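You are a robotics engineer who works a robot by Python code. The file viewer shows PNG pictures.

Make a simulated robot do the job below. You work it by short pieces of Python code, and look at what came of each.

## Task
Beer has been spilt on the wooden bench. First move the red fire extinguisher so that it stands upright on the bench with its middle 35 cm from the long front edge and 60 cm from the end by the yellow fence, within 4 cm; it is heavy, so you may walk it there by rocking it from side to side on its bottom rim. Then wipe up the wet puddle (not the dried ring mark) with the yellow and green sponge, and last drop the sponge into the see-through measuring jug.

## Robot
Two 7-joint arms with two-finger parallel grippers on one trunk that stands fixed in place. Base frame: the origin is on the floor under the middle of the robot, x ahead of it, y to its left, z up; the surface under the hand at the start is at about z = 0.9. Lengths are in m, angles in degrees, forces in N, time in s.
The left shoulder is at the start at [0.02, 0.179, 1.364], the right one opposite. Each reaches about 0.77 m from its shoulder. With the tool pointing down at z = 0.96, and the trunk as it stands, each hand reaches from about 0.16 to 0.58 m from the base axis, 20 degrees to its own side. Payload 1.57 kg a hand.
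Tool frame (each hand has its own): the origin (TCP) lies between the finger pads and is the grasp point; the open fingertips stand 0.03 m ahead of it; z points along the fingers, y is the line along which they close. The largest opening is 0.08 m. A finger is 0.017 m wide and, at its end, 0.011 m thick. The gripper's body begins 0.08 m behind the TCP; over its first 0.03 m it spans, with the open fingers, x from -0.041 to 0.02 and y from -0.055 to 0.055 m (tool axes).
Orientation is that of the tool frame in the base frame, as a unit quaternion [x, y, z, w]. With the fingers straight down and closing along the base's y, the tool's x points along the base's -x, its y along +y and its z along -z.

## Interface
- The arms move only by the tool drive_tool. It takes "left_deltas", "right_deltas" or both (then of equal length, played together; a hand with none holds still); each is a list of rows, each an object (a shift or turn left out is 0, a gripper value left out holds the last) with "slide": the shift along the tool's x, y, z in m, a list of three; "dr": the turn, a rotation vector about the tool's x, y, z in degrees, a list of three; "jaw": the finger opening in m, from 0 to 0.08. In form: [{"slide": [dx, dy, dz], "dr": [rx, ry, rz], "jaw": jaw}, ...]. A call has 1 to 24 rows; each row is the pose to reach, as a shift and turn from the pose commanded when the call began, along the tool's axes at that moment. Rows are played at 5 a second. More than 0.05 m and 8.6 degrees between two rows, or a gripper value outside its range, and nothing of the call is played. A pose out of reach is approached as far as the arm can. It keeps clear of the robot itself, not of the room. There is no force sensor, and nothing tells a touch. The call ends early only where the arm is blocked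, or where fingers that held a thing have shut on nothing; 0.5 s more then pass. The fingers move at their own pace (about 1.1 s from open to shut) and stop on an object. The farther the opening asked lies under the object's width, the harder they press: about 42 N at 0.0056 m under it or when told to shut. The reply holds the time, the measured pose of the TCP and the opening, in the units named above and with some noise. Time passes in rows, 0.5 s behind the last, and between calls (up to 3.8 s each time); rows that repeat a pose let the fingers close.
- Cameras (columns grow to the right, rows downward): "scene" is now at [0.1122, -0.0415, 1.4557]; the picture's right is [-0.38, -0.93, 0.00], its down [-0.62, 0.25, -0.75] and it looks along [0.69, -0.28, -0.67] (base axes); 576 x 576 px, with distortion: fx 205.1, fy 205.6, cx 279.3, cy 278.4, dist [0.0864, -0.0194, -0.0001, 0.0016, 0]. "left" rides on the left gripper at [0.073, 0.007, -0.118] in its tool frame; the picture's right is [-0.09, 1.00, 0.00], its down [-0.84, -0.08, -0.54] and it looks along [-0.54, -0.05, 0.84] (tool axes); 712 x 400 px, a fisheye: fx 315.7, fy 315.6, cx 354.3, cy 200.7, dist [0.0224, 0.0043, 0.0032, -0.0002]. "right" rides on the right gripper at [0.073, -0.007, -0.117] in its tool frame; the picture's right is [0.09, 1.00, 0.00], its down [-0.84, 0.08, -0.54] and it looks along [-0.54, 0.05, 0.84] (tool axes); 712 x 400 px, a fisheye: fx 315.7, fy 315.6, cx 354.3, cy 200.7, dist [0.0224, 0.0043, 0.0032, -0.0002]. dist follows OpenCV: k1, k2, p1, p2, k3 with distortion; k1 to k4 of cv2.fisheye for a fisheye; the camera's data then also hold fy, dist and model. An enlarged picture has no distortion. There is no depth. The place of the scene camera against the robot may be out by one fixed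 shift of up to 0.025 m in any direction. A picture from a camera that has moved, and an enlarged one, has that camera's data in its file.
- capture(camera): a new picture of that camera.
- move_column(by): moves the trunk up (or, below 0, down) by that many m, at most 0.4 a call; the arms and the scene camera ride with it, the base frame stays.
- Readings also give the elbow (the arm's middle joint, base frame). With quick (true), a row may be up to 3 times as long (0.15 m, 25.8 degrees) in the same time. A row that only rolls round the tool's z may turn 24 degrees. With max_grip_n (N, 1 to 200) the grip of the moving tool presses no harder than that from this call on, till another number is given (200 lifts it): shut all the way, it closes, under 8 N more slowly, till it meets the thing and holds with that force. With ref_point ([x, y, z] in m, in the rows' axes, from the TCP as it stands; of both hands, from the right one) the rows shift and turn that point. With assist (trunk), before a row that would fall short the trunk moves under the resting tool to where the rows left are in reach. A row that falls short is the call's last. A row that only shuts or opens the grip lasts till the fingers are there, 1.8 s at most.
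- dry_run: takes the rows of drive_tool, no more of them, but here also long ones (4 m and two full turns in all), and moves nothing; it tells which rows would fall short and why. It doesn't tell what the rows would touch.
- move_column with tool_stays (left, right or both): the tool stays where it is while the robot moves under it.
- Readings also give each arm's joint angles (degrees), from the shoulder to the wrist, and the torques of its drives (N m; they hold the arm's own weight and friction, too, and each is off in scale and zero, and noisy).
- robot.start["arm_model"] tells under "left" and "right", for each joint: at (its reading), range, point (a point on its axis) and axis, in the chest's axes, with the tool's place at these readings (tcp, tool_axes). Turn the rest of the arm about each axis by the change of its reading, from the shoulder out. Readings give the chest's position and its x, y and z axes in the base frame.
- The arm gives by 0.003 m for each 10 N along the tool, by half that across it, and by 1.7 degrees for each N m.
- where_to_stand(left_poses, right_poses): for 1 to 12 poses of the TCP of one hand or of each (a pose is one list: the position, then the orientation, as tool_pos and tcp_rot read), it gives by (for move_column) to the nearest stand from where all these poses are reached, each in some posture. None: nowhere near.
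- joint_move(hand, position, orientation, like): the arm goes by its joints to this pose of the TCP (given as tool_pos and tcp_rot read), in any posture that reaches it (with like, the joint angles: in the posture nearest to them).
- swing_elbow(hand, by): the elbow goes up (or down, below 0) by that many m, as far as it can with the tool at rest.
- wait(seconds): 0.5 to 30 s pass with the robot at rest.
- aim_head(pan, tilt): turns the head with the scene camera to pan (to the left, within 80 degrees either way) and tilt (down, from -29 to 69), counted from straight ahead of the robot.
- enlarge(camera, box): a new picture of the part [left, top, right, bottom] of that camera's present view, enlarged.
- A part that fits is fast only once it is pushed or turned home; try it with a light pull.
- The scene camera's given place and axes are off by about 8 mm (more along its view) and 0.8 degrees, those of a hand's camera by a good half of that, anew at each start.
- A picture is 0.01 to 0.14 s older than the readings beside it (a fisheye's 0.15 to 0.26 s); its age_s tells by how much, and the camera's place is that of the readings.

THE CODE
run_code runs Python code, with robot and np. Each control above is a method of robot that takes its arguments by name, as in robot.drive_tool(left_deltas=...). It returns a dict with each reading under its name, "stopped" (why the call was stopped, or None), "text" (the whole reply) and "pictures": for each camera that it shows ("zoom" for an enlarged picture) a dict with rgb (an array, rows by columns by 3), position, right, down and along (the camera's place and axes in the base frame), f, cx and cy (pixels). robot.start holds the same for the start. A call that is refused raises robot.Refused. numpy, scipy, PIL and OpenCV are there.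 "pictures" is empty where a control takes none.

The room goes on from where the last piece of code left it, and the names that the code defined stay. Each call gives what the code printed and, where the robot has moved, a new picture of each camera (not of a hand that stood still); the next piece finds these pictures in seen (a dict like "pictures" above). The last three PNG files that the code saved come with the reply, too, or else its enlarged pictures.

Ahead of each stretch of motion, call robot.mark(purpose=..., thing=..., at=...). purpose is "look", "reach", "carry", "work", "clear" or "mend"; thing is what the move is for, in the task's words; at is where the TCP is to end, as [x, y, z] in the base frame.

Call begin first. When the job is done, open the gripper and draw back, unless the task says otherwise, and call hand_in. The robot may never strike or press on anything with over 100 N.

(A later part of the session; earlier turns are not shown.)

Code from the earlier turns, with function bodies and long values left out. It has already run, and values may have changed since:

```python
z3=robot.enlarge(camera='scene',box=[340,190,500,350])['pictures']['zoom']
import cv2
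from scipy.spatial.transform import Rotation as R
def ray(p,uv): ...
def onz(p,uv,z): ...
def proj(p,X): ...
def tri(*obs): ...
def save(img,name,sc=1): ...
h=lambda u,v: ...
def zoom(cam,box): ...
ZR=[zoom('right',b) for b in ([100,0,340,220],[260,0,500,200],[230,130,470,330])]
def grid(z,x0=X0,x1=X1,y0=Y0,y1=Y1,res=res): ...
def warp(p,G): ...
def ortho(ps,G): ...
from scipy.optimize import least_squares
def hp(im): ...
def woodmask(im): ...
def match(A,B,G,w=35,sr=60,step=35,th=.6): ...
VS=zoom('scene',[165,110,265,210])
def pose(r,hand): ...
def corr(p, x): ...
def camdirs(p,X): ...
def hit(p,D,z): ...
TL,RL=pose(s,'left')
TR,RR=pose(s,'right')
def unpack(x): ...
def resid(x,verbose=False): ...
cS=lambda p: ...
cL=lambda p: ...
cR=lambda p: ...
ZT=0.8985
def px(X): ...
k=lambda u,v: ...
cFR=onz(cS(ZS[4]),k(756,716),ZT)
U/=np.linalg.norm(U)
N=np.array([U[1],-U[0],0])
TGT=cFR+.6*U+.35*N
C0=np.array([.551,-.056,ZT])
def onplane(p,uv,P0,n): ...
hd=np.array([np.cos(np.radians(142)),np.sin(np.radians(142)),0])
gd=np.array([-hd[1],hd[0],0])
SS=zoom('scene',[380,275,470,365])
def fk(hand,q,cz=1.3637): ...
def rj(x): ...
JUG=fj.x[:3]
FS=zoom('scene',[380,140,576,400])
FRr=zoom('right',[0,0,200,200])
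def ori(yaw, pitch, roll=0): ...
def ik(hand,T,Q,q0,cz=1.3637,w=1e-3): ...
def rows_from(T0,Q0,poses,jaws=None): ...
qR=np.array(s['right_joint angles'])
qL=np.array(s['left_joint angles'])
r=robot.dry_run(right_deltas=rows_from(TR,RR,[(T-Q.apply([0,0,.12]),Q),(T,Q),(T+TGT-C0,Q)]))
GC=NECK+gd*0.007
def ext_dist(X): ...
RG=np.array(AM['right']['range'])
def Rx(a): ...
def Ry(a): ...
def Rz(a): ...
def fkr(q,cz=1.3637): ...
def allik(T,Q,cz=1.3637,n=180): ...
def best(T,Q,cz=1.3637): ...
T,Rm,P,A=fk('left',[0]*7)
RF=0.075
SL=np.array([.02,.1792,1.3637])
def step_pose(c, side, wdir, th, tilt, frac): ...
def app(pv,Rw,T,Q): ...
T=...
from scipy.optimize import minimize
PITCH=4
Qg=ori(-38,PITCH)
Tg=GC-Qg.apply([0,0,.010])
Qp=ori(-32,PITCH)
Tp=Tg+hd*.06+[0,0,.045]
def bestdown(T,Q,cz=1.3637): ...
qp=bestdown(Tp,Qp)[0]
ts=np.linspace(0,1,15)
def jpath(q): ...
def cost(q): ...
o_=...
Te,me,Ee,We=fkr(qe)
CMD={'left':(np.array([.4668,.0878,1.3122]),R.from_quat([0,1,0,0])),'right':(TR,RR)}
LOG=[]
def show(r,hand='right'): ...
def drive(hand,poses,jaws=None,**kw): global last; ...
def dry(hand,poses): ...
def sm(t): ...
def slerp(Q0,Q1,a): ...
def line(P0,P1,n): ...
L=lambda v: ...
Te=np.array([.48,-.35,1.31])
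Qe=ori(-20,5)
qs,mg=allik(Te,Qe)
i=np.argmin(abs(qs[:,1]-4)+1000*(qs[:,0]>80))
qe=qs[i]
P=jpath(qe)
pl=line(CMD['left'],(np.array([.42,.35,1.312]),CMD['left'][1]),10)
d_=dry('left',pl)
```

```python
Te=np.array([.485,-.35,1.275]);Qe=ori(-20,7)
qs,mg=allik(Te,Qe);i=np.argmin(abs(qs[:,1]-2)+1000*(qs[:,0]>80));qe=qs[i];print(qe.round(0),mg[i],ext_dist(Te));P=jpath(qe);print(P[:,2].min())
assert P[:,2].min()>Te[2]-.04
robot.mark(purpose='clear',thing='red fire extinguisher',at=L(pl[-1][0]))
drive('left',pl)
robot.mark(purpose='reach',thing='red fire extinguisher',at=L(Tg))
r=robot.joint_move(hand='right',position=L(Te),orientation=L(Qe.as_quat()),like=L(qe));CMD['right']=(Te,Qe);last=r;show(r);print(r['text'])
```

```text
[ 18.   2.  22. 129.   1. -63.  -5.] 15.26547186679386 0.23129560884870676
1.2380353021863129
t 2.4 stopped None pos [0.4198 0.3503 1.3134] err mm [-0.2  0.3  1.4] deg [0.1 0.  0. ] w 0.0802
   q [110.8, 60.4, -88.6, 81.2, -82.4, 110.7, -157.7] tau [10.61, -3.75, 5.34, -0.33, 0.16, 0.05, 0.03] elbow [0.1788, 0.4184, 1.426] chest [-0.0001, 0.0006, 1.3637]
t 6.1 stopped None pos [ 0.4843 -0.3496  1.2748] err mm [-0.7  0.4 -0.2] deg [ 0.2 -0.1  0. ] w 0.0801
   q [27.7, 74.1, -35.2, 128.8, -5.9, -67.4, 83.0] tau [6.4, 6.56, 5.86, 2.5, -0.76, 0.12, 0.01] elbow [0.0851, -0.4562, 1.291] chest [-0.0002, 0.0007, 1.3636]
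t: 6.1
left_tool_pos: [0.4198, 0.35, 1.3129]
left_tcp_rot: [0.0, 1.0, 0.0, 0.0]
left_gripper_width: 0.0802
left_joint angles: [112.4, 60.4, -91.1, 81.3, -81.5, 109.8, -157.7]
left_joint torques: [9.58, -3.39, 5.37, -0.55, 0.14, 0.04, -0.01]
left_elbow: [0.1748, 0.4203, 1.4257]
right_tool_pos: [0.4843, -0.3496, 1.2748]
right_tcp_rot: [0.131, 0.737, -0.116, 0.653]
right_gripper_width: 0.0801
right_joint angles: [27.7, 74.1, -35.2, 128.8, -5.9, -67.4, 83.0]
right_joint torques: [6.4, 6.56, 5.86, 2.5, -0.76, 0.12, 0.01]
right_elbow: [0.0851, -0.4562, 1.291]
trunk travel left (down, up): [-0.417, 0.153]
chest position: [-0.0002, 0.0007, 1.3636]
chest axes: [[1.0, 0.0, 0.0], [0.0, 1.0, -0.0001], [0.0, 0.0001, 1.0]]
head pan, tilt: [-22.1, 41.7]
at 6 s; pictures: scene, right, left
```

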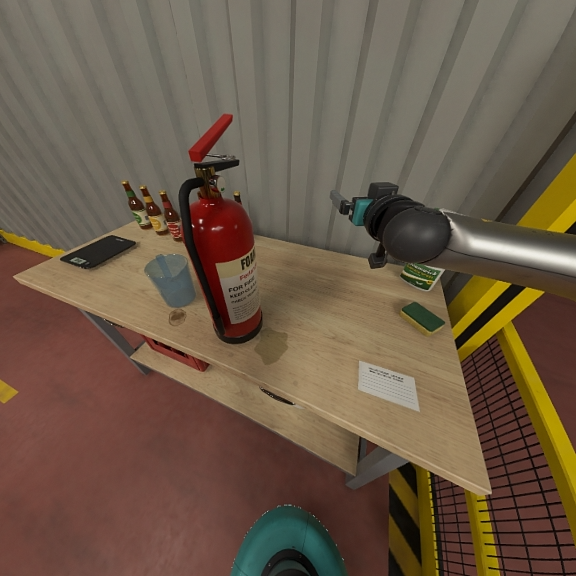

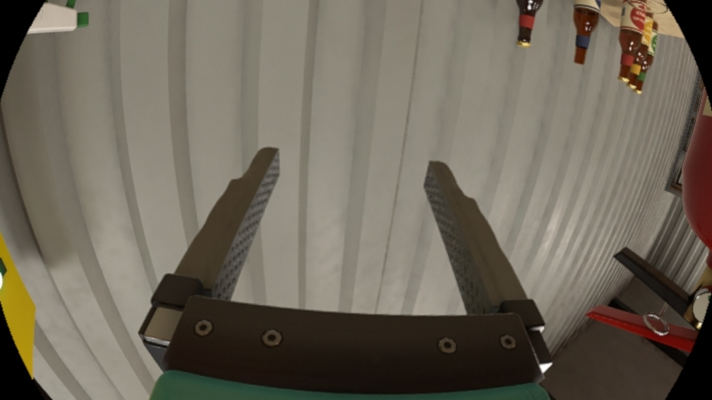

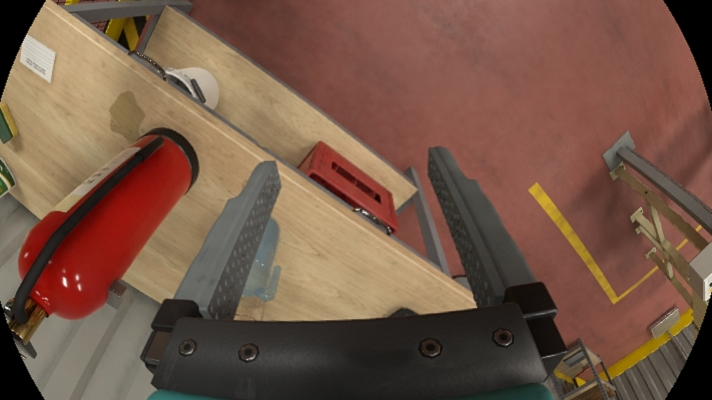

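```python
from scipy.interpolate import CubicSpline
from scipy.spatial.transform import RotationSpline
def spline(keys,n,ease=sm):
    P=np.array([k[0] for k in keys]);d=[np.linalg.norm(P[i+1]-P[i])+.15*(keys[i][1].inv()*keys[i+1][1]).magnitude() for i in range(len(keys)-1)]
    t=np.r_[0,np.cumsum(d)];t/=t[-1]
    cs=CubicSpline(t,P,bc_type='natural');rs=RotationSpline(t,R.concatenate([k[1] for k in keys]))
    return [(cs(ease(i/n)),rs(float(ease(i/n)))) for i in range(1,n+1)]
def segd(X,a,b):
    t=np.clip((X-a)@(b-a)/((b-a)@(b-a)),0,1);return np.linalg.norm(X-a-np.outer(t,b-a),axis=1)
E=lambda a,g_,z:np.array([C0[0],C0[1],z])+hd*a+gd*g_
caps=[(E(0,0,.95),E(0,0,1.222),.073),(E(0,0,1.29),E(0,0,1.35),.0175),(E(0,0,1.319),E(0,.019,1.319),.014),(E(0,0,1.324),E(.048,0,1.327),.01),(E(.048,0,1.327),E(.064,0,1.315),.01),(E(.064,0,1.315),E(.084,0,1.25),.01),(E(.084,0,1.25),E(.086,0,1.),.01),(E(.003,0,1.36),E(-.11,0,1.4),.013),(E(-.026,.02,1.354),E(-.026,.037,1.354),.012)]
hp_=np.array([[x,y,z] for x in(-.0085,.0085) for y in(-.052,-.04,.04,.052) for z in np.linspace(-.08,.03,12)]+[[x,y,z] for x in(-.041,0,.02) for y in np.linspace(-.055,.055,9) for z in(-.08,-.11)]+[[x,y,-.108] for x in(.06,.09) for y in(-.025,0,.02)])
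def clear_(T,Q):
    X=T+Q.apply(hp_);return min((segd(X,a,b)-r_).min() for a,b,r_ in caps)
Qp=ori(-34,PITCH);Tp=Tg+hd*.065+[0,0,.05]
pa=spline([CMD['right'],(np.array([.468,-.2,1.34]),ori(-16,5)),(np.array([.466,-.09,1.372]),ori(-24,4)),(Tp,Qp)],18)
print([round(clear_(*p_),3) for p_ in pa])
pb=spline([(Tp,Qp),(Tg+hd*.04+[0,0,.015],ori(-37,PITCH)),(Tg,Qg)],8);print([round(clear_(*p_),3) for p_ in pb])
print(dry('right',pa+pb[1::2]))
def walk_keys(steps,c,T,Q,sub=((6,0),(6,1),(0,1))):
    poses=[]
    for side,th in steps:
        wd=np.degrees(np.arctan2(*(TGT-c)[1::-1]))
        for tl,fr in sub:
            pv,Rw=step_pose(c,side,wd,th,tl,fr);poses.append(app(pv,Rw,T,Q))
        T,Q=poses[-1];c=pv+Rw.apply(c-pv)
    return poses,c
for steps in ([(1,48),(-1,40),(1,44),(-1,40)],[(1,44),(-1,28),(1,36),(-1,34),(1,28)]):
    wk,c=walk_keys(steps,C0,Tg,Qg);print(c-TGT,dry('right',pa[5::4]+pb[3::4]+wk))
```

```text
[np.float64(0.176), np.float64(0.169), np.float64(0.158), np.float64(0.144), np.float64(0.128), np.float64(0.111), np.float64(0.085), np.float64(0.059), np.float64(0.038), np.float64(0.029), np.float64(0.031), np.float64(0.022), np.float64(0.021), np.float64(0.024), np.float64(0.028), np.float64(0.032), np.float64(0.036), np.float64(0.038)]
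[np.float64(0.036), np.float64(0.03), np.float64(0.025), np.float64(0.022), np.float64(0.015), np.float64(0.015), np.float64(0.015), np.float64(0.014)]
every row is in reach
[ 0.0002 -0.0002  0.    ] every row is in reach
[-0.0004  0.0004  0.    ] every row is in reach
at 6 s; pictures: scene
```

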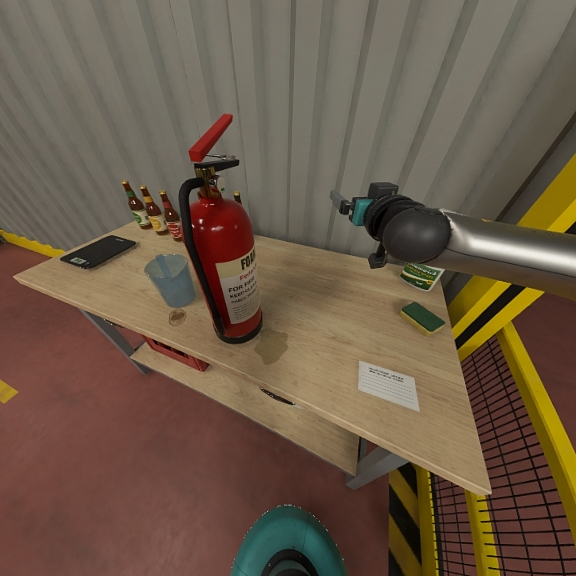

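```python
z=cS(zoom('scene',[320,165,440,285]));T,Q=pose(last,'right')
im=z['rgb'].copy()
for X in ([.073,-.007,-.117],[.09,.02,-.108],[.09,-.025,-.108],[.02,.055,-.08],[-.041,.055,-.08],[0,.045,.03]):
    u=proj(z,T+Q.apply(X))[0];cv2.circle(im,(int(u[0]),int(u[1])),3,(255,0,0),-1)
save(im,'a.png',1.5)
pa=spline([CMD['right'],(np.array([.452,-.2,1.345]),ori(-12,5)),(np.array([.452,-.08,1.378]),ori(-20,4)),(Tp,Qp)],20)
print([round(float(clear_(*p_)),3) for p_ in pa]);print(dry('right',pa+pb[1::2]))
```

```text
[0.177, 0.172, 0.164, 0.153, 0.14, 0.126, 0.108, 0.086, 0.066, 0.053, 0.05, 0.048, 0.04, 0.033, 0.031, 0.029, 0.031, 0.034, 0.037, 0.038]
every row is in reach
at 6 s; pictures: scene, a.png
```

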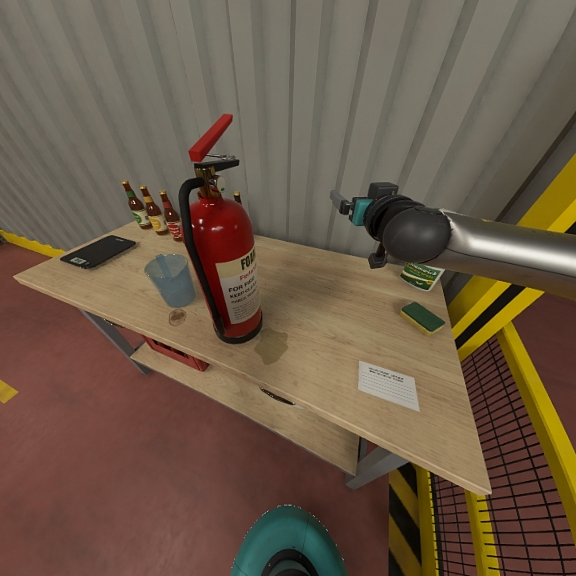

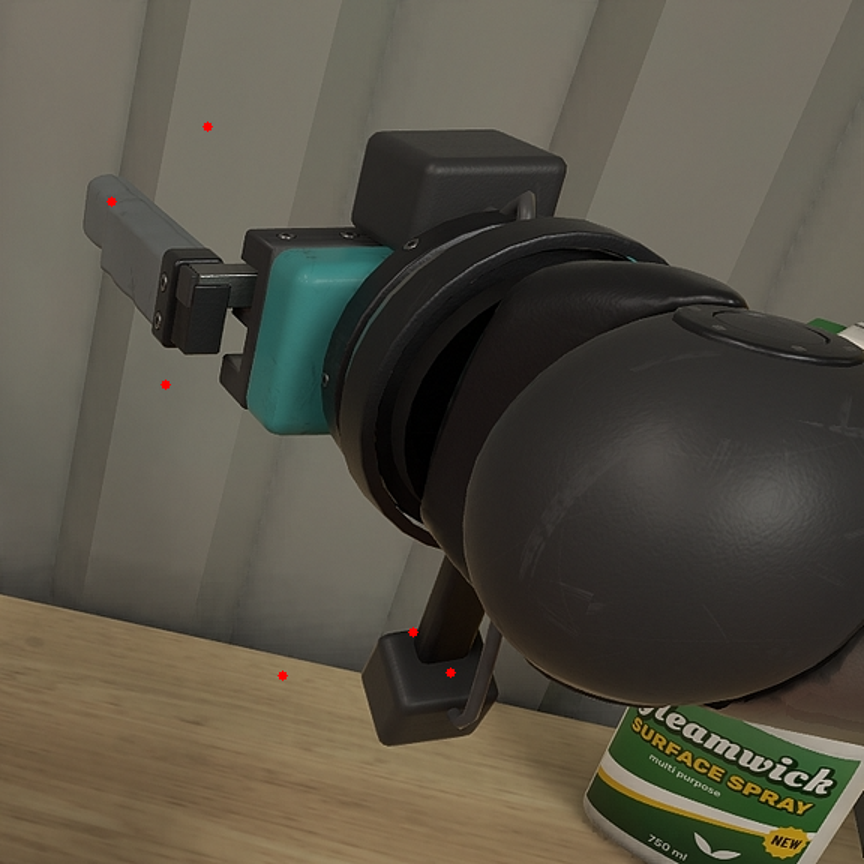

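```python
robot.mark(purpose='reach',thing='red fire extinguisher',at=L(Tg))
r=drive('right',pa)
```

```text
t 10.4 stopped None pos [ 0.4881 -0.0153  1.3696] err mm [ 0.5  0.1 -0.6] deg [-0.2  0.1  0. ] w 0.0801
   q [51.4, -13.5, -48.3, 99.1, -58.3, -107.5, 43.0] tau [10.23, -4.71, 2.1, 3.97, -0.54, 0.64, 0.01] elbow [0.2485, -0.0928, 1.2067] chest [0.0001, -0.0009, 1.3655]
at 10 s; pictures: scene, right
```

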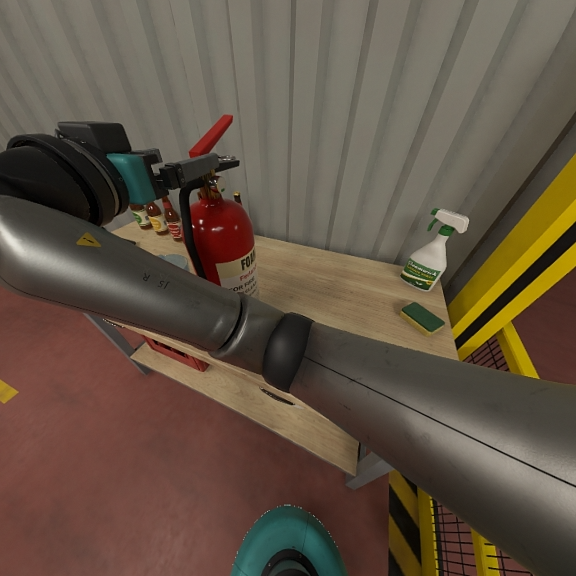

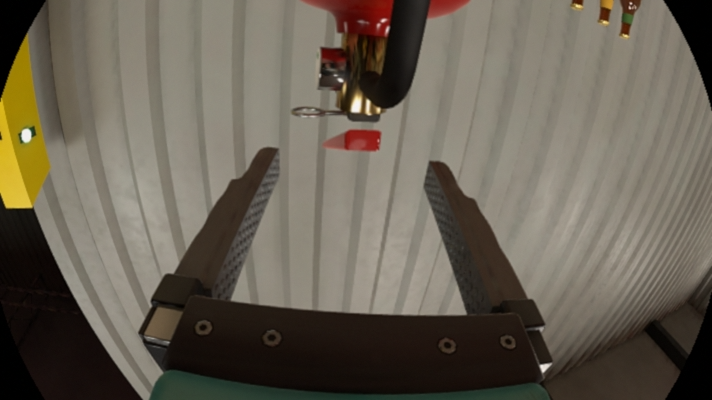

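```python
z=cR(zoom('right',[270,0,440,170]));im=z['rgb'].copy()
def dots(im,p,X,col=(0,255,0),r_=2):
    for u in proj(p,X): cv2.circle(im,(int(round(u[0])),int(round(u[1]))),r_,col,-1)
an=np.linspace(0,2*np.pi,24,endpoint=False)
dots(im,z,[E(.0165*np.cos(a),.0165*np.sin(a),zz) for a in an for zz in(1.296,1.343)])
dots(im,z,[E(.013*np.cos(a),.03,1.319+.013*np.sin(a)) for a in an],(0,255,255))
dots(im,z,[[.55,-.0999,1.354],[.547,-.0385,1.3669],[.5327,-.0538,1.3668],E(-.1173,.01,1.4027)],(255,255,0),3)
save(im,'a.png')
```

```text
at 10 s; pictures: a.png
```

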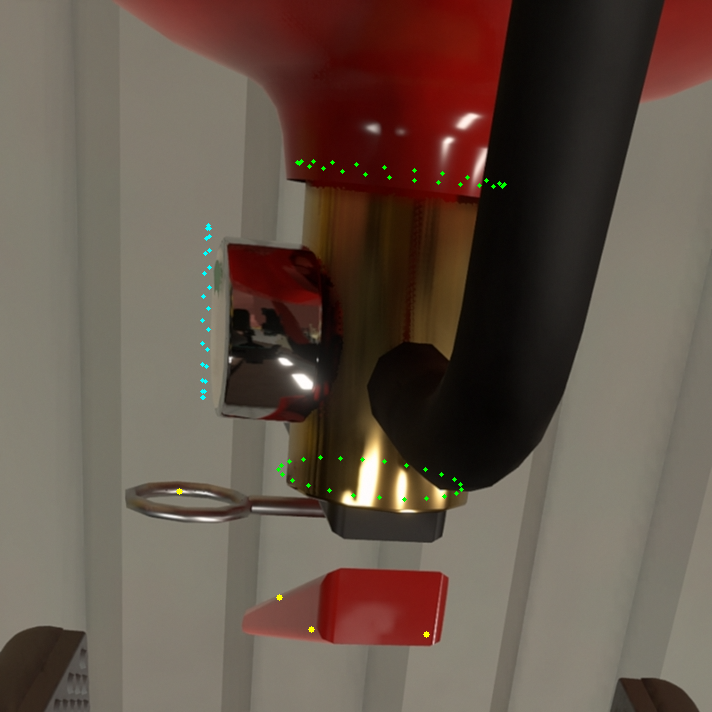

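```python
p=cS(VS)
a,e=tri((p,(394,40)),(z,(243,626)));print(a,e)
b,e=tri((p,(204,243)),(z,(322,643)));print(b,e)
c_,e=tri((p,(139,235)),(z,(441,645)));print(c_,e)
print(np.degrees(np.arctan2(*(a-b)[1::-1])),np.degrees(np.arctan2(*(c_-b)[1::-1])))
print('ring',tri((p,(363,265)),(z,(188,502))),'pinroot',tri((p,(245,255)),(z,(325,508))))
print('gauge',tri((p,(323,413)),(z,(221,326))))
print('brass',tri((p,(260,479)),(z,(405,192))))
print('hosebend',tri((p,(135,425)),(z,(495,420))))
```

```text
[ 0.6119 -0.1301  1.4037] [0.0007, 0.0007]
[ 0.5333 -0.0531  1.3677] [0.0019, 0.0019]
[ 0.5487 -0.0373  1.3678] [0.0016, 0.0016]
-44.41154753503867 45.596939284380994
ring (array([ 0.5509, -0.0993,  1.355 ]), [0.0014, 0.0014]) pinroot (array([ 0.5602, -0.069 ,  1.355 ]), [0.003, 0.003])
gauge (array([ 0.5333, -0.0777,  1.3196]), [0.0012, 0.0012])
brass (array([ 0.5511, -0.0559,  1.2971]), [0.0017, 0.0017])
hosebend (array([ 0.527 , -0.0229,  1.3249]), [0.0017, 0.0017])
at 10 s; pictures: none, as the robot has not moved
```

```python
hd=np.array([np.cos(np.radians(135.5)),np.sin(np.radians(135.5)),0]);gd=np.array([-hd[1],hd[0],0])
C0=np.array([.552,-.056,ZT]);NECK=np.array([.552,-.056,1.3205]);GC=NECK+gd*.006
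Qg=ori(-44.5,PITCH);Tg=GC-Qg.apply([0,0,.008])
pb=spline([CMD['right'],(Tg+hd*.035+[0,0,.014],ori(-41.5,PITCH)),(Tg,Qg)],10);print([round(float(clear_(*p_)),3) for p_ in pb])
steps=[(1,44),(-1,28),(1,38),(-1,32),(1,27)]
wk,c=walk_keys(steps,C0,Tg,Qg);d_=dry('right',pb[1::2]+wk);print(c-TGT,d_)
assert 'fall short' not in d_
robot.mark(purpose='reach',thing='red fire extinguisher',at=L(Tg))
r=drive('right',pb+[(Tg,Qg)],[None]*10+[0.0])
```

```text
[0.037, 0.035, 0.032, 0.028, 0.019, 0.013, 0.011, 0.012, 0.013, 0.012]
[-0.0008  0.0008  0.    ] every row is in reach
t 13.9 stopped None pos [ 0.5408 -0.0559  1.3209] err mm [-1.3 -1.2 -0.2] deg [0.1 0.1 0.1] w 0.0465
   q [51.5, -11.7, -44.2, 81.6, -60.4, -102.4, 56.5] tau [11.39, -3.76, 1.98, 4.46, -0.42, 1.0, 0.0] elbow [0.2547, -0.1036, 1.205] chest [-0.0008, -0.001, 1.3651]
at 14 s; pictures: scene, right
```

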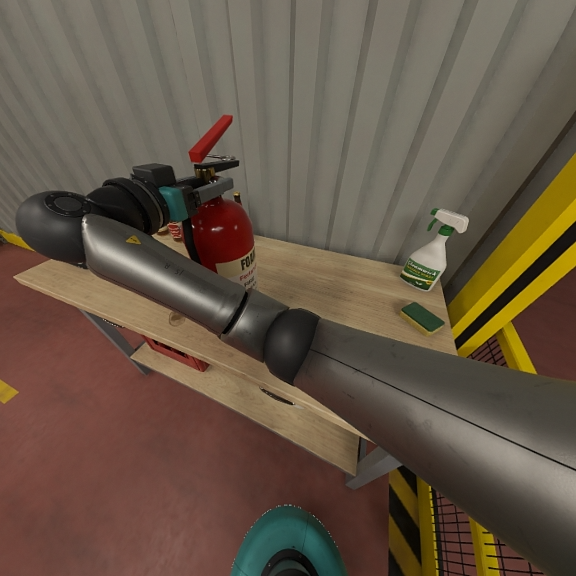

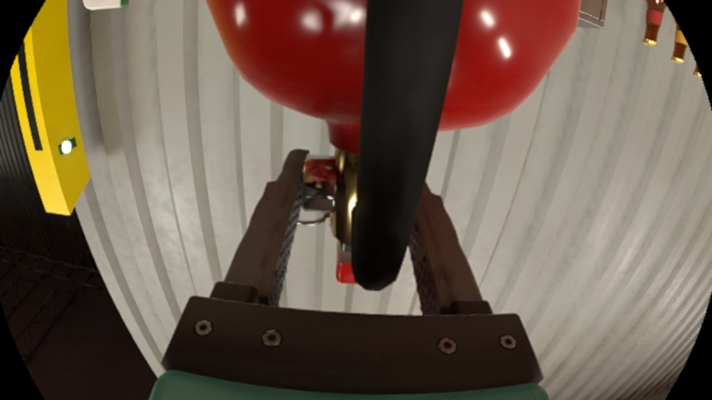

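```python
GRIP0=seen['right']['rgb'].copy()
W={'c':C0.copy(),'T':Tg+gd*.0012,'Q':Qg}
def step_rows(side,th,tilt=6.5,wd=None):
    c=W['c']
    if wd is None: wd=np.degrees(np.arctan2(*(TGT-c)[1::-1]))
    nt=int(np.ceil(th/4.6))+1;nu=5;n=2*nu+nt-3;poses=[]
    for i in range(1,n+1):
        tl=tilt*sm(i/nu)*sm((n-i)/nu);fr=sm((i-(nu-1.5))/nt)
        pv,Rw=step_pose(c,side,wd,th,tl,fr);poses.append(app(pv,Rw,W['T'],W['Q']))
    return poses,pv+Rw.apply(c-pv)
def do_step(side,th,**kw):
    poses,c=step_rows(side,th,**kw);d_=dry('right',poses);assert 'fall short' not in d_,d_
    r=drive('right',poses);W.update(c=c,T=poses[-1][0],Q=poses[-1][1]);print('planned centre',c);return r
def footview(c):
    ims=[]
    for cam,cf in (('scene',cS),('left',cL)):
        p=cf(robot.capture(camera=cam)['pictures'][cam]);u,v=proj(p,c)[0];z=cf(zoom(cam,[max(0,u-45),max(0,v-45),u+45,v+45]));im=z['rgb'].copy()
        dots(im,z,[c+RF*np.array([np.cos(a),np.sin(a),0]) for a in np.linspace(0,2*np.pi,48)]);ims.append(cv2.resize(im,(600,600)));FV[cam]=z
    save(np.hstack(ims),'a.png')
FV={}
robot.mark(purpose='carry',thing='red fire extinguisher',at=L(wk[-1][0]))
r=do_step(1,44);footview(W['c'])
```

```text
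t 17.8 stopped None pos [ 0.5816 -0.1002  1.3208] err mm [-2.9  1.8 -0.3] deg [-0.1  0.3 -0.1] w 0.0464
   q [40.0, 14.4, -29.0, 111.4, -12.7, -65.8, 35.6] tau [11.65, 1.1, 4.68, 3.26, -0.67, 0.87, -0.14] elbow [0.2236, -0.2359, 1.1622] chest [-0.001, 0.0006, 1.3633]
planned centre [ 0.5926 -0.0949  0.8985]
at 18 s; pictures: scene, right, a.png
```

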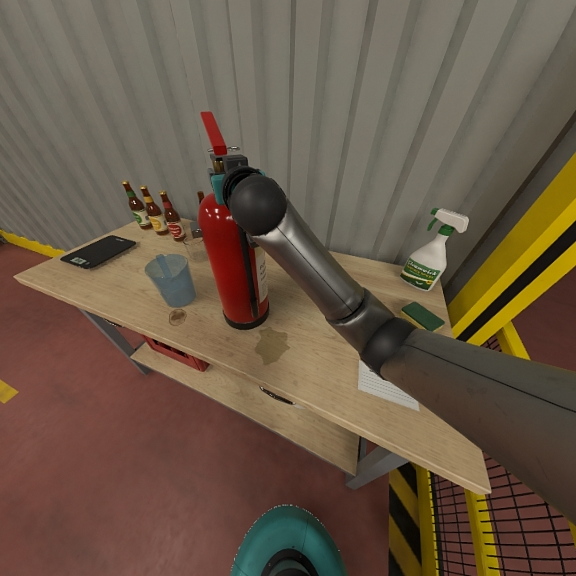

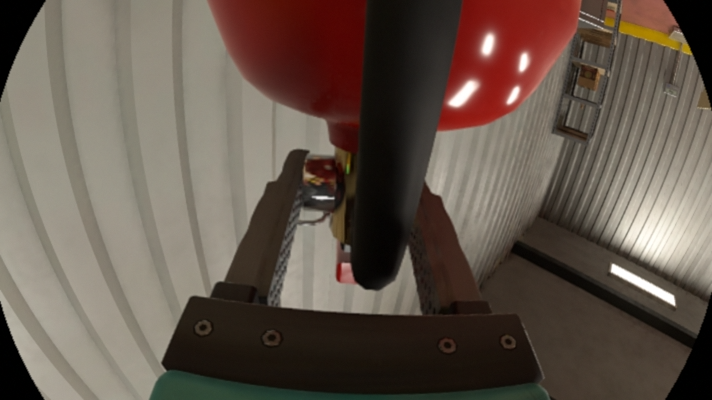

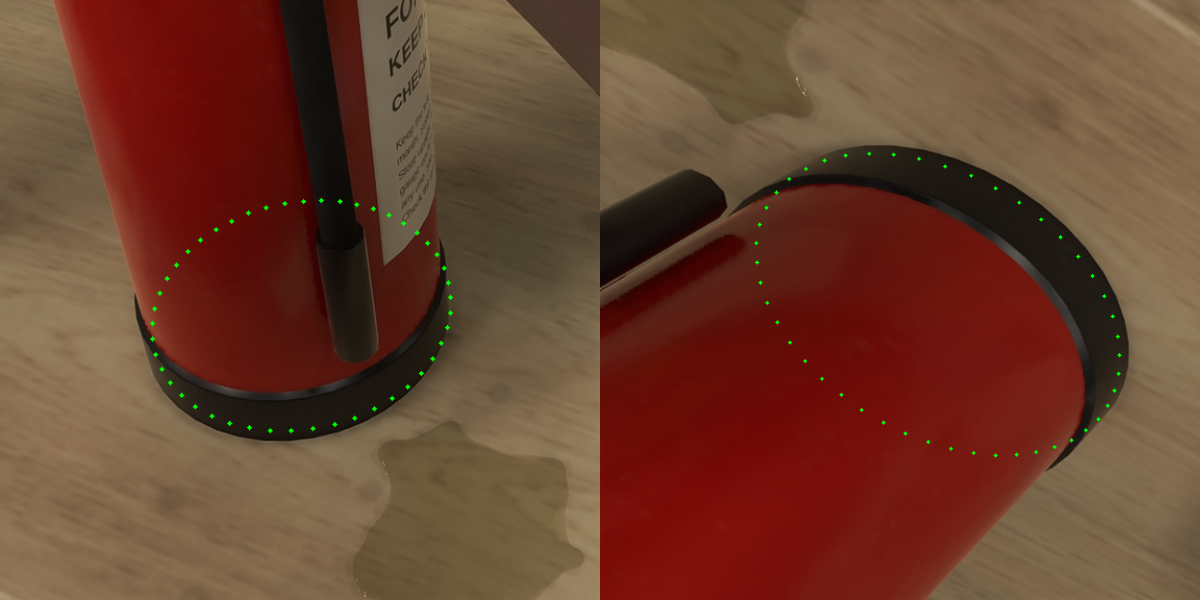

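```python
from scipy.ndimage import map_coordinates
def footfit(z,c):
    g_=z['rgb'][...,1].astype('f4');a0=np.arctan2(*(z['position']-c)[1::-1]);pts=[]
    rr=np.linspace(RF-.025,RF+.025,101)
    for a in a0+np.radians(np.linspace(-65,65,40)):
        X=c+np.outer(rr,[np.cos(a),np.sin(a),0]);uv=proj(z,X);v=map_coordinates(g_,[uv[:,1],uv[:,0]],order=1,mode='nearest')
        sc=[np.median(v[i:i+8])-np.median(v[i-8:i])+.5*(v[i]-v[i-1]) for i in range(8,93)];i=int(np.argmax(sc))+8;pts.append((X[i]+X[i-1])/2)
    pts=np.array(pts);f_=least_squares(lambda x:np.linalg.norm(pts[:,:2]-x,axis=1)-RF,c[:2],loss='cauchy',f_scale=.001)
    return np.r_[f_.x,ZT],np.median(abs(f_.fun))
def refit():
    out=[footfit(FV[k],W['c']) for k in FV];print(out)
    good=[c for c,e in out if e<.001];c=np.mean(good,0);d=c-W['c'];print('shift',d);assert np.linalg.norm(d)<.015
    W['c']=c;W['T']=W['T']+d
refit()
robot.mark(purpose='carry',thing='red fire extinguisher',at=L(wk[-1][0]))
r=do_step(-1,32);footview(W['c'])
```

```text
[(array([ 0.588 , -0.0916,  0.8985]), np.float64(0.00020734236670812145)), (array([ 0.5895, -0.0897,  0.8985]), np.float64(0.00020242468005393643))]
shift [-0.0038  0.0042  0.    ]
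t 21.1 stopped None pos [ 0.6041 -0.118   1.3213] err mm [-3.8  3.1  0.2] deg [-0.1 -0.4  0.1] w 0.0464
   q [47.6, -3.9, -30.7, 87.1, -50.9, -79.3, 49.7] tau [13.5, -0.31, 4.16, 4.34, -0.9, 0.5, -0.17] elbow [0.2507, -0.148, 1.1892] chest [-0.0008, 0.0008, 1.3631]
planned centre [ 0.6185 -0.1194  0.8985]
at 21 s; pictures: scene, right, a.png
```

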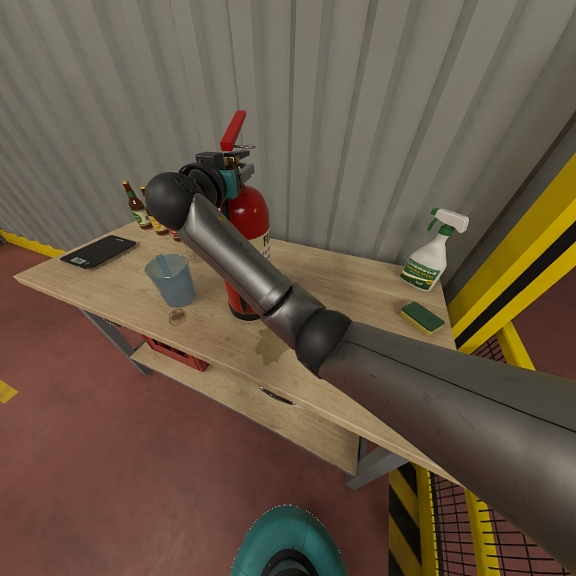

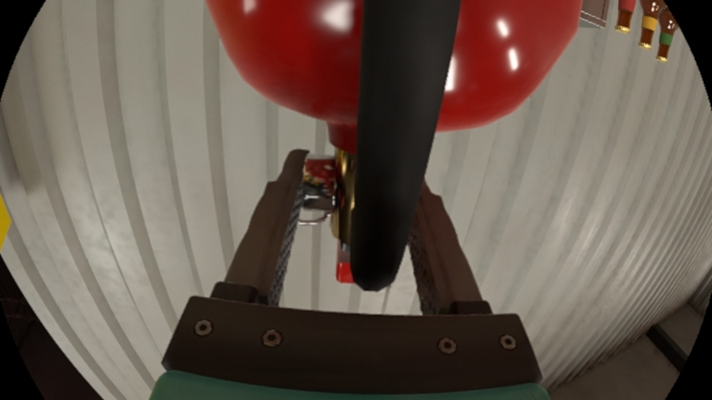

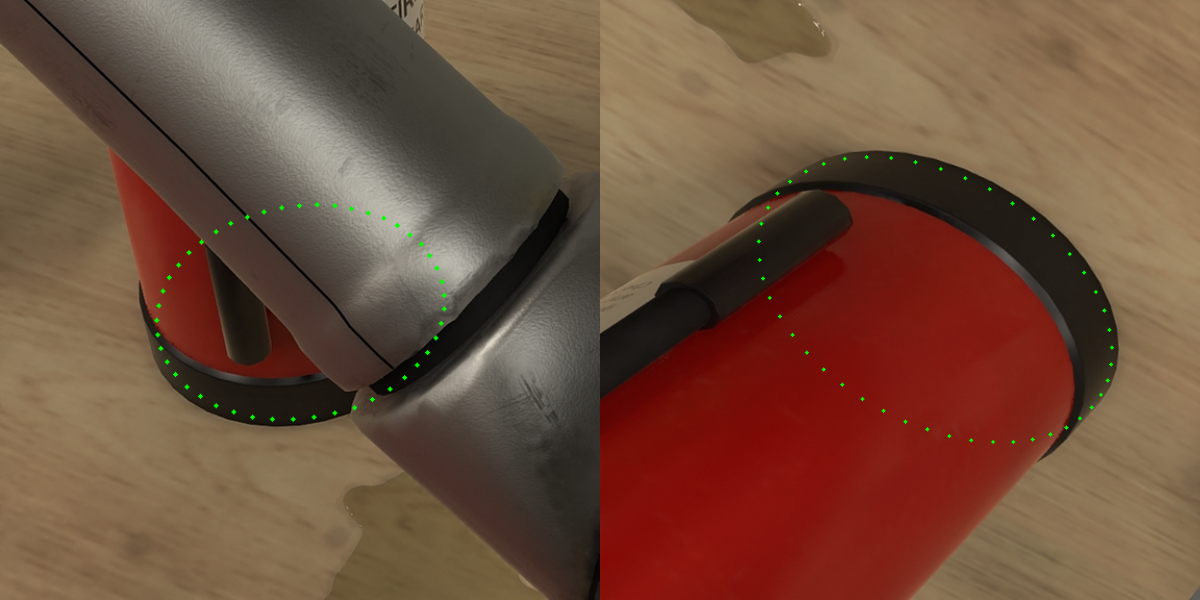

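```python
refit()
robot.mark(purpose='carry',thing='red fire extinguisher',at=L(wk[-1][0]))
r=do_step(1,40);footview(W['c']);refit()
assert r['stopped'] is None and abs(r['right_gripper_width']-.0464)<.002
r=do_step(-1,36);footview(W['c']);refit()
print('left to go',TGT-W['c'],np.linalg.norm(TGT-W['c']))
```

```text
[(array([ 0.6159, -0.1149,  0.8985]), np.float64(0.0002694015292148133)), (array([ 0.6161, -0.1154,  0.8985]), np.float64(0.00020584313082841477))]
shift [-0.0025  0.0042  0.    ]
t 24.9 stopped None pos [ 0.6416 -0.1593  1.3221] err mm [-4. -0.  1.] deg [-0.   0.3 -0.1] w 0.0464
   q [43.6, 19.9, -19.0, 96.2, 10.9, -47.7, 19.4] tau [12.24, 0.73, 3.04, 4.58, -0.04, 1.08, -0.12] elbow [0.2283, -0.2684, 1.1833] chest [-0.0022, 0.0006, 1.3641]
planned centre [ 0.6526 -0.1511  0.8985]
[(array([ 0.6436, -0.1527,  0.8985]), np.float64(0.00035468006202440255)), (array([ 0.645 , -0.1525,  0.8985]), np.float64(0.00021106623605154917))]
shift [-0.0083 -0.0015  0.    ]
t 28.5 stopped None pos [ 0.6675 -0.1807  1.3209] err mm [-1.9  4.2 -0.2] deg [-0.4 -0.6  0. ] w 0.0465
   q [49.6, -5.1, -12.9, 77.0, -48.6, -57.9, 42.6] tau [14.54, 0.48, 1.89, 5.2, -0.75, 0.78, -0.03] elbow [0.2603, -0.1458, 1.1986] chest [-0.0009, 0.0005, 1.3639]
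planned centre [ 0.6799 -0.1823  0.8985]
[(array([ 0.6763, -0.1758,  0.8985]), np.float64(0.00032546959245744606)), (array([ 0.6783, -0.1757,  0.8985]), np.float64(0.00019631815935573782))]
shift [-0.0025  0.0066  0.    ]
left to go [ 0.0326 -0.0317  0.    ] 0.045514046237385974
at 28 s; pictures: scene, right, a.png
```

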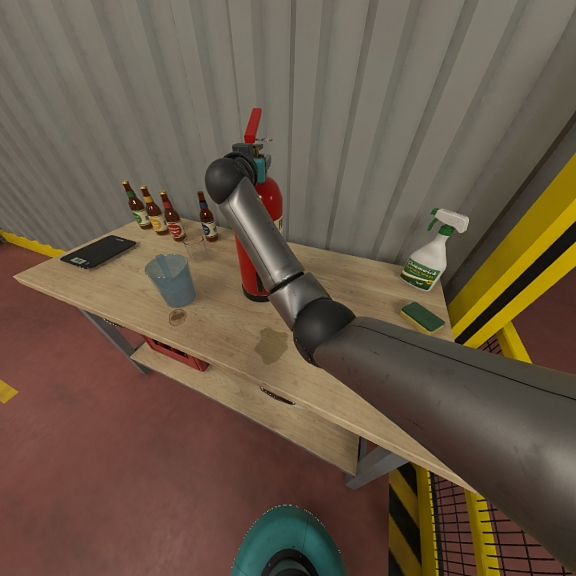

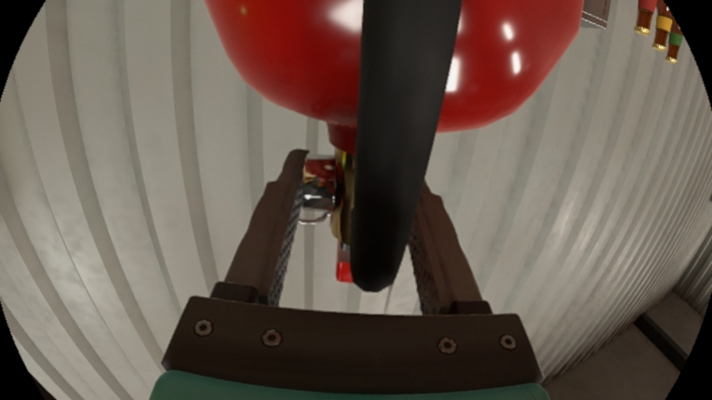

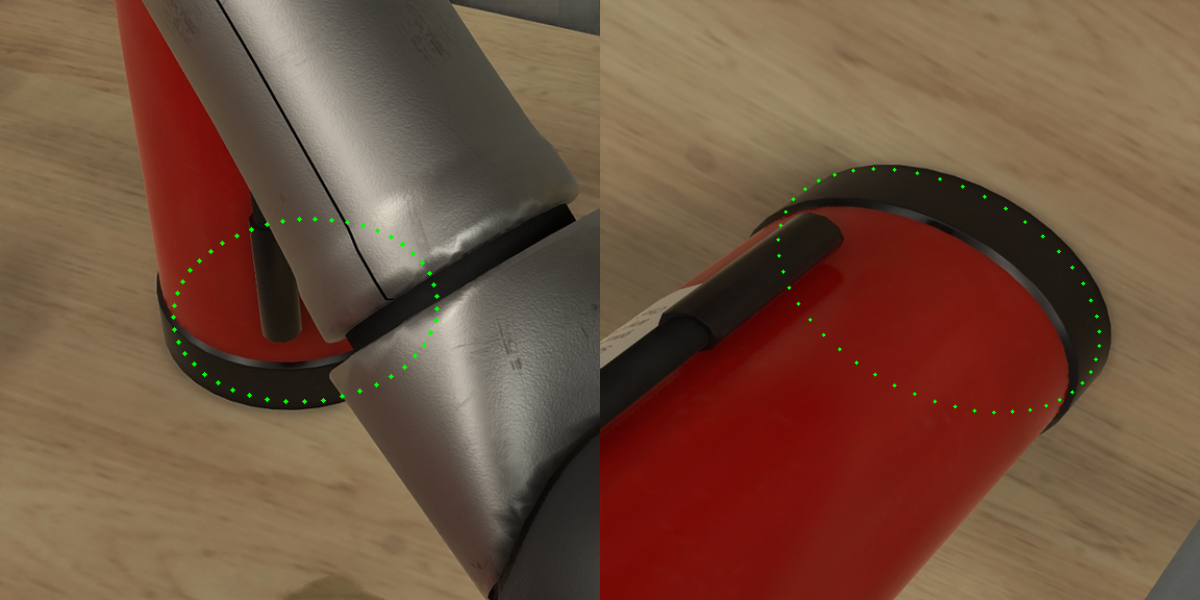

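```python
robot.mark(purpose='carry',thing='red fire extinguisher',at=L(step_rows(1,39.5,wd=-39)[0][-1][0]))
r=do_step(1,39.5,wd=-39);footview(W['c']);refit()
print('off target',TGT-W['c'],'from end',(W['c']-cFR)@U,'from front',(W['c']-cFR)@N)
```

```text
t 32.3 stopped None pos [ 0.7063 -0.2167  1.3226] err mm [-3.9 -0.5  1.5] deg [-0.1  0.4 -0.1] w 0.0464
   q [53.8, 20.9, -15.2, 70.9, 35.0, -34.9, -5.5] tau [14.25, 1.08, 2.81, 5.29, 0.16, 1.61, -0.08] elbow [0.2587, -0.2756, 1.2268] chest [-0.0016, 0.0004, 1.3643]
planned centre [ 0.7167 -0.2076  0.8985]
[(array([ 0.7083, -0.2099,  0.8985]), np.float64(0.0002885303315509624)), (array([ 0.7108, -0.2095,  0.8985]), np.float64(0.0001880109926516091))]
shift [-0.0072 -0.0021  0.    ]
off target [0.0004 0.0022 0.    ] from end 0.5981419033894124 from front 0.35130074177915893
at 32 s; pictures: scene, right, a.png
```

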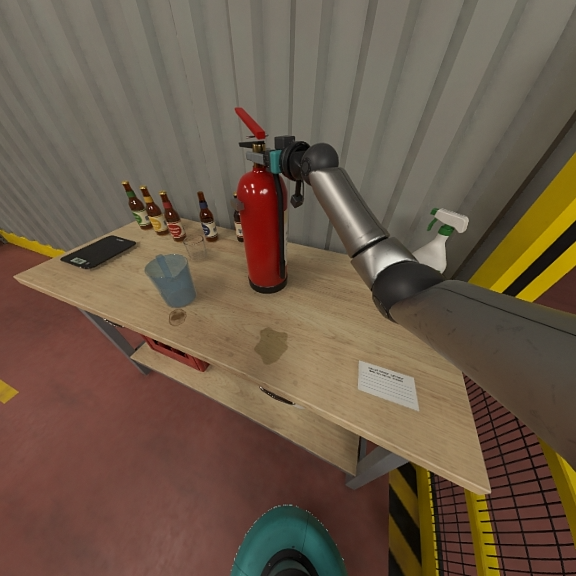

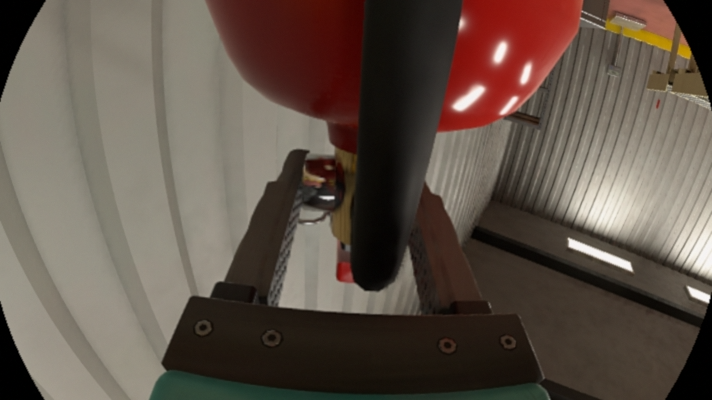

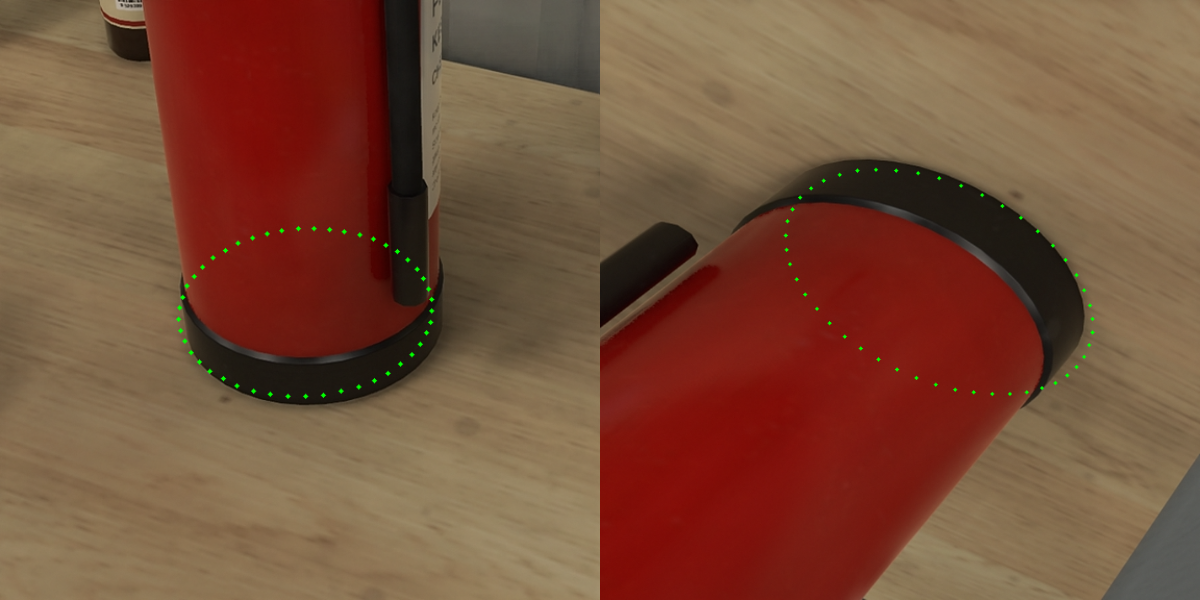

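```python
for nm,a,b in [('reartop',(452,108),(6,490)),('rearbot',(440,158),(47,482)),('nozzle',(337,82),(88,636)),('cap',(384,150),(100,528)),('basecorner',(330,362),(270,381)),('trig',(326,149),(156,573))]:
    print(nm,tri((cS(z3),a),(cR(ZR[0]),b)))
SP=np.array([.351,-.5785,ZT]);Qs=ori(6.5,90)
T1,Q1=W['T'],W['Q'];back=-Q1.apply([0,0,1])
Tup=np.array([.343,-.562,1.185])
pc=spline([(T1,Q1),(T1+back*.05,Q1),(T1+back*.11+[0,-.012,-.003],ori(11,10)),(np.array([.44,-.37,1.25]),ori(8,55)),(Tup,Qs)],21)
for T,Q in pc[::2]: print(T,Q.apply([0,0,1]).round(2),T-Q.apply([0,0,.21]))
print(max(np.linalg.norm(a[0]-b[0]) for a,b in zip(pc,pc[1:])),max(np.degrees((a[1].inv()*b[1]).magnitude()) for a,b in zip(pc,pc[1:])))
print(dry('right',[(T1,Q1)]+pc))
yj=np.degrees(np.arctan2(JUG[1]+.1792,JUG[0]-.02));Qj=ori(yj,8);Tj=np.array([JUG[0],JUG[1],1.08])-Qj.apply([0,0,.025])
for cz in (1.18,1.2,1.22,1.25):
    print(cz,[best(T,Q,cz) for T,Q in ((SP+[0,0,.04],Qs),(np.array([.40,-.1,.935]),ori(0,90)),(Tj,Qj))])
```

```text
reartop (array([ 0.4302, -0.661 ,  1.1878]), [0.0024, 0.0024])
rearbot (array([ 0.4461, -0.7069,  1.13  ]), [0.0031, 0.0031])
nozzle (array([ 0.5488, -0.7086,  1.1503]), [0.0011, 0.0011])
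cap (array([ 0.481 , -0.6977,  1.1209]), [0.0012, 0.0012])
basecorner (array([ 0.4315, -0.7086,  0.9105]), [0.0018, 0.0018])
trig (array([ 0.5257, -0.6974,  1.099 ]), [0.0009, 0.0009])
[ 0.6979 -0.2192  1.3214] [ 0.98  0.19 -0.07] [ 0.4922 -0.2591  1.3361]
[ 0.6607 -0.2262  1.3241] [ 0.98  0.19 -0.07] [ 0.455  -0.2662  1.3383]
[ 0.6074 -0.2453  1.3263] [ 0.97  0.19 -0.14] [ 0.4033 -0.285   1.3557]
[ 0.5527 -0.274   1.3178] [ 0.93  0.18 -0.32] [ 0.3572 -0.3109  1.3851]
[ 0.5006 -0.3082  1.294 ] [ 0.82  0.14 -0.55] [ 0.3277 -0.3378  1.4094]
[ 0.4555 -0.3506  1.262 ] [ 0.65  0.1  -0.76] [ 0.3199 -0.3708  1.4211]
[ 0.4178 -0.4037  1.2335] [ 0.45  0.06 -0.89] [ 0.3234 -0.4161  1.4207]
[ 0.3872 -0.4616  1.2126] [ 0.28  0.03 -0.96] [ 0.3291 -0.4688  1.4143]
[ 0.3639 -0.513   1.1978] [ 0.14  0.02 -0.99] [ 0.3354 -0.5166  1.4058]
[ 0.3486 -0.5488  1.1884] [ 0.04  0.   -1.  ] [ 0.3407 -0.5498  1.3982]
[ 0.343 -0.562  1.185] [ 0.  0. -1.] [ 0.343 -0.562  1.395]
0.03566587007902936 8.039783751166732
every row is in reach
1.18 [(array([  97.,   25.,  107.,   57., -107.,  -77.,  -85.]), np.float64(38.3)), (array([  98.,   36., -107.,  104.,   93.,  -76.,   67.]), np.float64(38.7)), (array([ 83.,  -1., -91.,  42.,   2., -22.,  86.]), np.float64(21.8))]
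1.2 [(array([  93.,   25.,  107.,   56., -103.,  -76.,  -85.]), np.float64(38.8)), (array([  95.,   36., -108.,  103.,   91.,  -75.,   67.]), np.float64(39.3)), (array([ 80.,  -2., -89.,  40.,  -3., -21.,  89.]), np.float64(20.8))]
1.22 [(array([  90.,   25.,  107.,   55., -100.,  -76.,  -85.]), np.float64(39.2)), (array([  91.,   36., -106.,  102.,   87.,  -75.,   67.]), np.float64(40.0)), (array([ 78.,  -4., -90.,  37., -10., -19.,  95.]), np.float64(19.5))]
1.25 [(array([  80.,   74., -102.,   52.,  101.,  -72.,  -30.]), np.float64(43.0)), (array([  87.,   35., -106.,  100.,   84.,  -73.,   67.]), np.float64(41.0)), (array([ 75.,  -7., -90.,  30., -23., -16., 106.]), np.float64(16.3))]
at 32 s; pictures: scene
```

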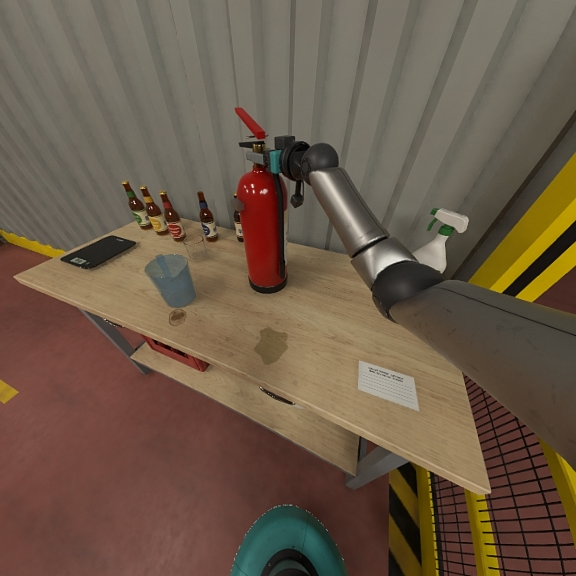

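```python
robot.mark(purpose='clear',thing='red fire extinguisher',at=L(T1+back*.07))
pr=line((T1,Q1),(T1+back*.07,Q1),5)
r=drive('right',[(T1,Q1),(T1,Q1)]+pr,[None,.08]+[None]*5)
assert r['stopped'] is None and r['right_gripper_width']>.075
pc=spline([CMD['right'],(T1+back*.125+[0,-.015,-.003],ori(11,12)),(np.array([.44,-.37,1.25]),ori(8,55)),(Tup,Qs)],20)
d_=dry('right',pc);assert 'fall short' not in d_,d_
robot.mark(purpose='reach',thing='yellow and green sponge',at=L(SP+[0,0,.04]))
r=drive('right',pc)
```

```text
t 34.4 stopped None pos [ 0.6339 -0.2315  1.3245] err mm [-0.6  0.1 -1.4] deg [ 0.3 -0.3  0. ] w 0.0798
   q [40.2, 26.5, -8.7, 95.5, 30.9, -44.3, 3.0] tau [10.83, 3.38, 3.43, 5.45, 0.04, 0.81, 0.05] elbow [0.2117, -0.3061, 1.1815] chest [-0.0009, -0.0005, 1.3653]
t 38.6 stopped None pos [ 0.3428 -0.5627  1.1859] err mm [-0.2 -0.7  0.9] deg [-0.2 -0.  -0.4] w 0.0798
   q [45.7, 72.1, -18.1, 65.3, 65.5, -110.0, -26.0] tau [6.52, 7.98, 4.41, 3.41, -0.05, -0.05, -0.03] elbow [0.11, -0.4539, 1.3134] chest [-0.0009, -0.0005, 1.3651]
at 39 s; pictures: scene, right
```

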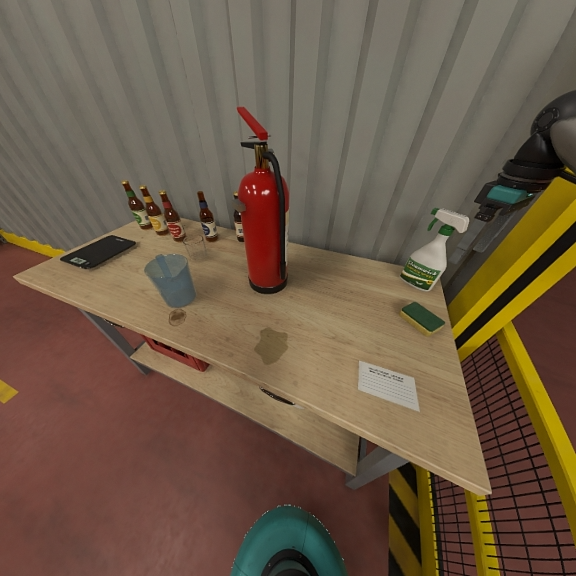

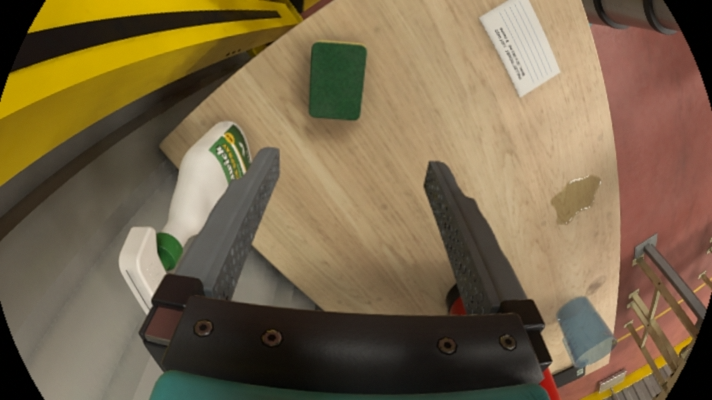

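```python
za=zoom('scene',[420,130,576,290])
SR2=cR(zoom('right',[280,20,400,140]))
PS=cS(zoom('scene',[230,305,315,390]))
EX=cS(zoom('scene',[222,240,312,330]));print(footfit(EX,W['c']))
Gs=grid(ZT+.03,.27,.43,-.66,-.5,.0004);Gp=grid(ZT,.34,.56,-.24,-.02,.0004)
a=ortho([SR2],Gs);b=ortho([cS(SS)],Gs);PUD0=ortho([PS],Gp)
save(za['rgb'],'a.png');save(np.hstack([a,b]),'b.png',2);save(PUD0,'c.png')
# post edge: vertical line seen from two places
pR=cR(seen['right'])
def vline(obs):
    A=[];b=[]
    for p,uv in obs:
        o,d=ray(p,uv);n=np.array([-d[1],d[0]]);n/=np.linalg.norm(n);A.append(n);b.append(n@o[:2])
    return np.linalg.lstsq(np.array(A),np.array(b),rcond=None)[0]
print('post stripe',vline([(pR,(100,32)),(cR(FRr),(200,465)),(cS(FS),(450,295))]))
```

```text
(array([ 0.7058, -0.2098,  0.8985]), np.float64(0.00018311483181188137))
post stripe [ 0.3015 -0.8065]
at 39 s; pictures: a.png, b.png, c.png
```

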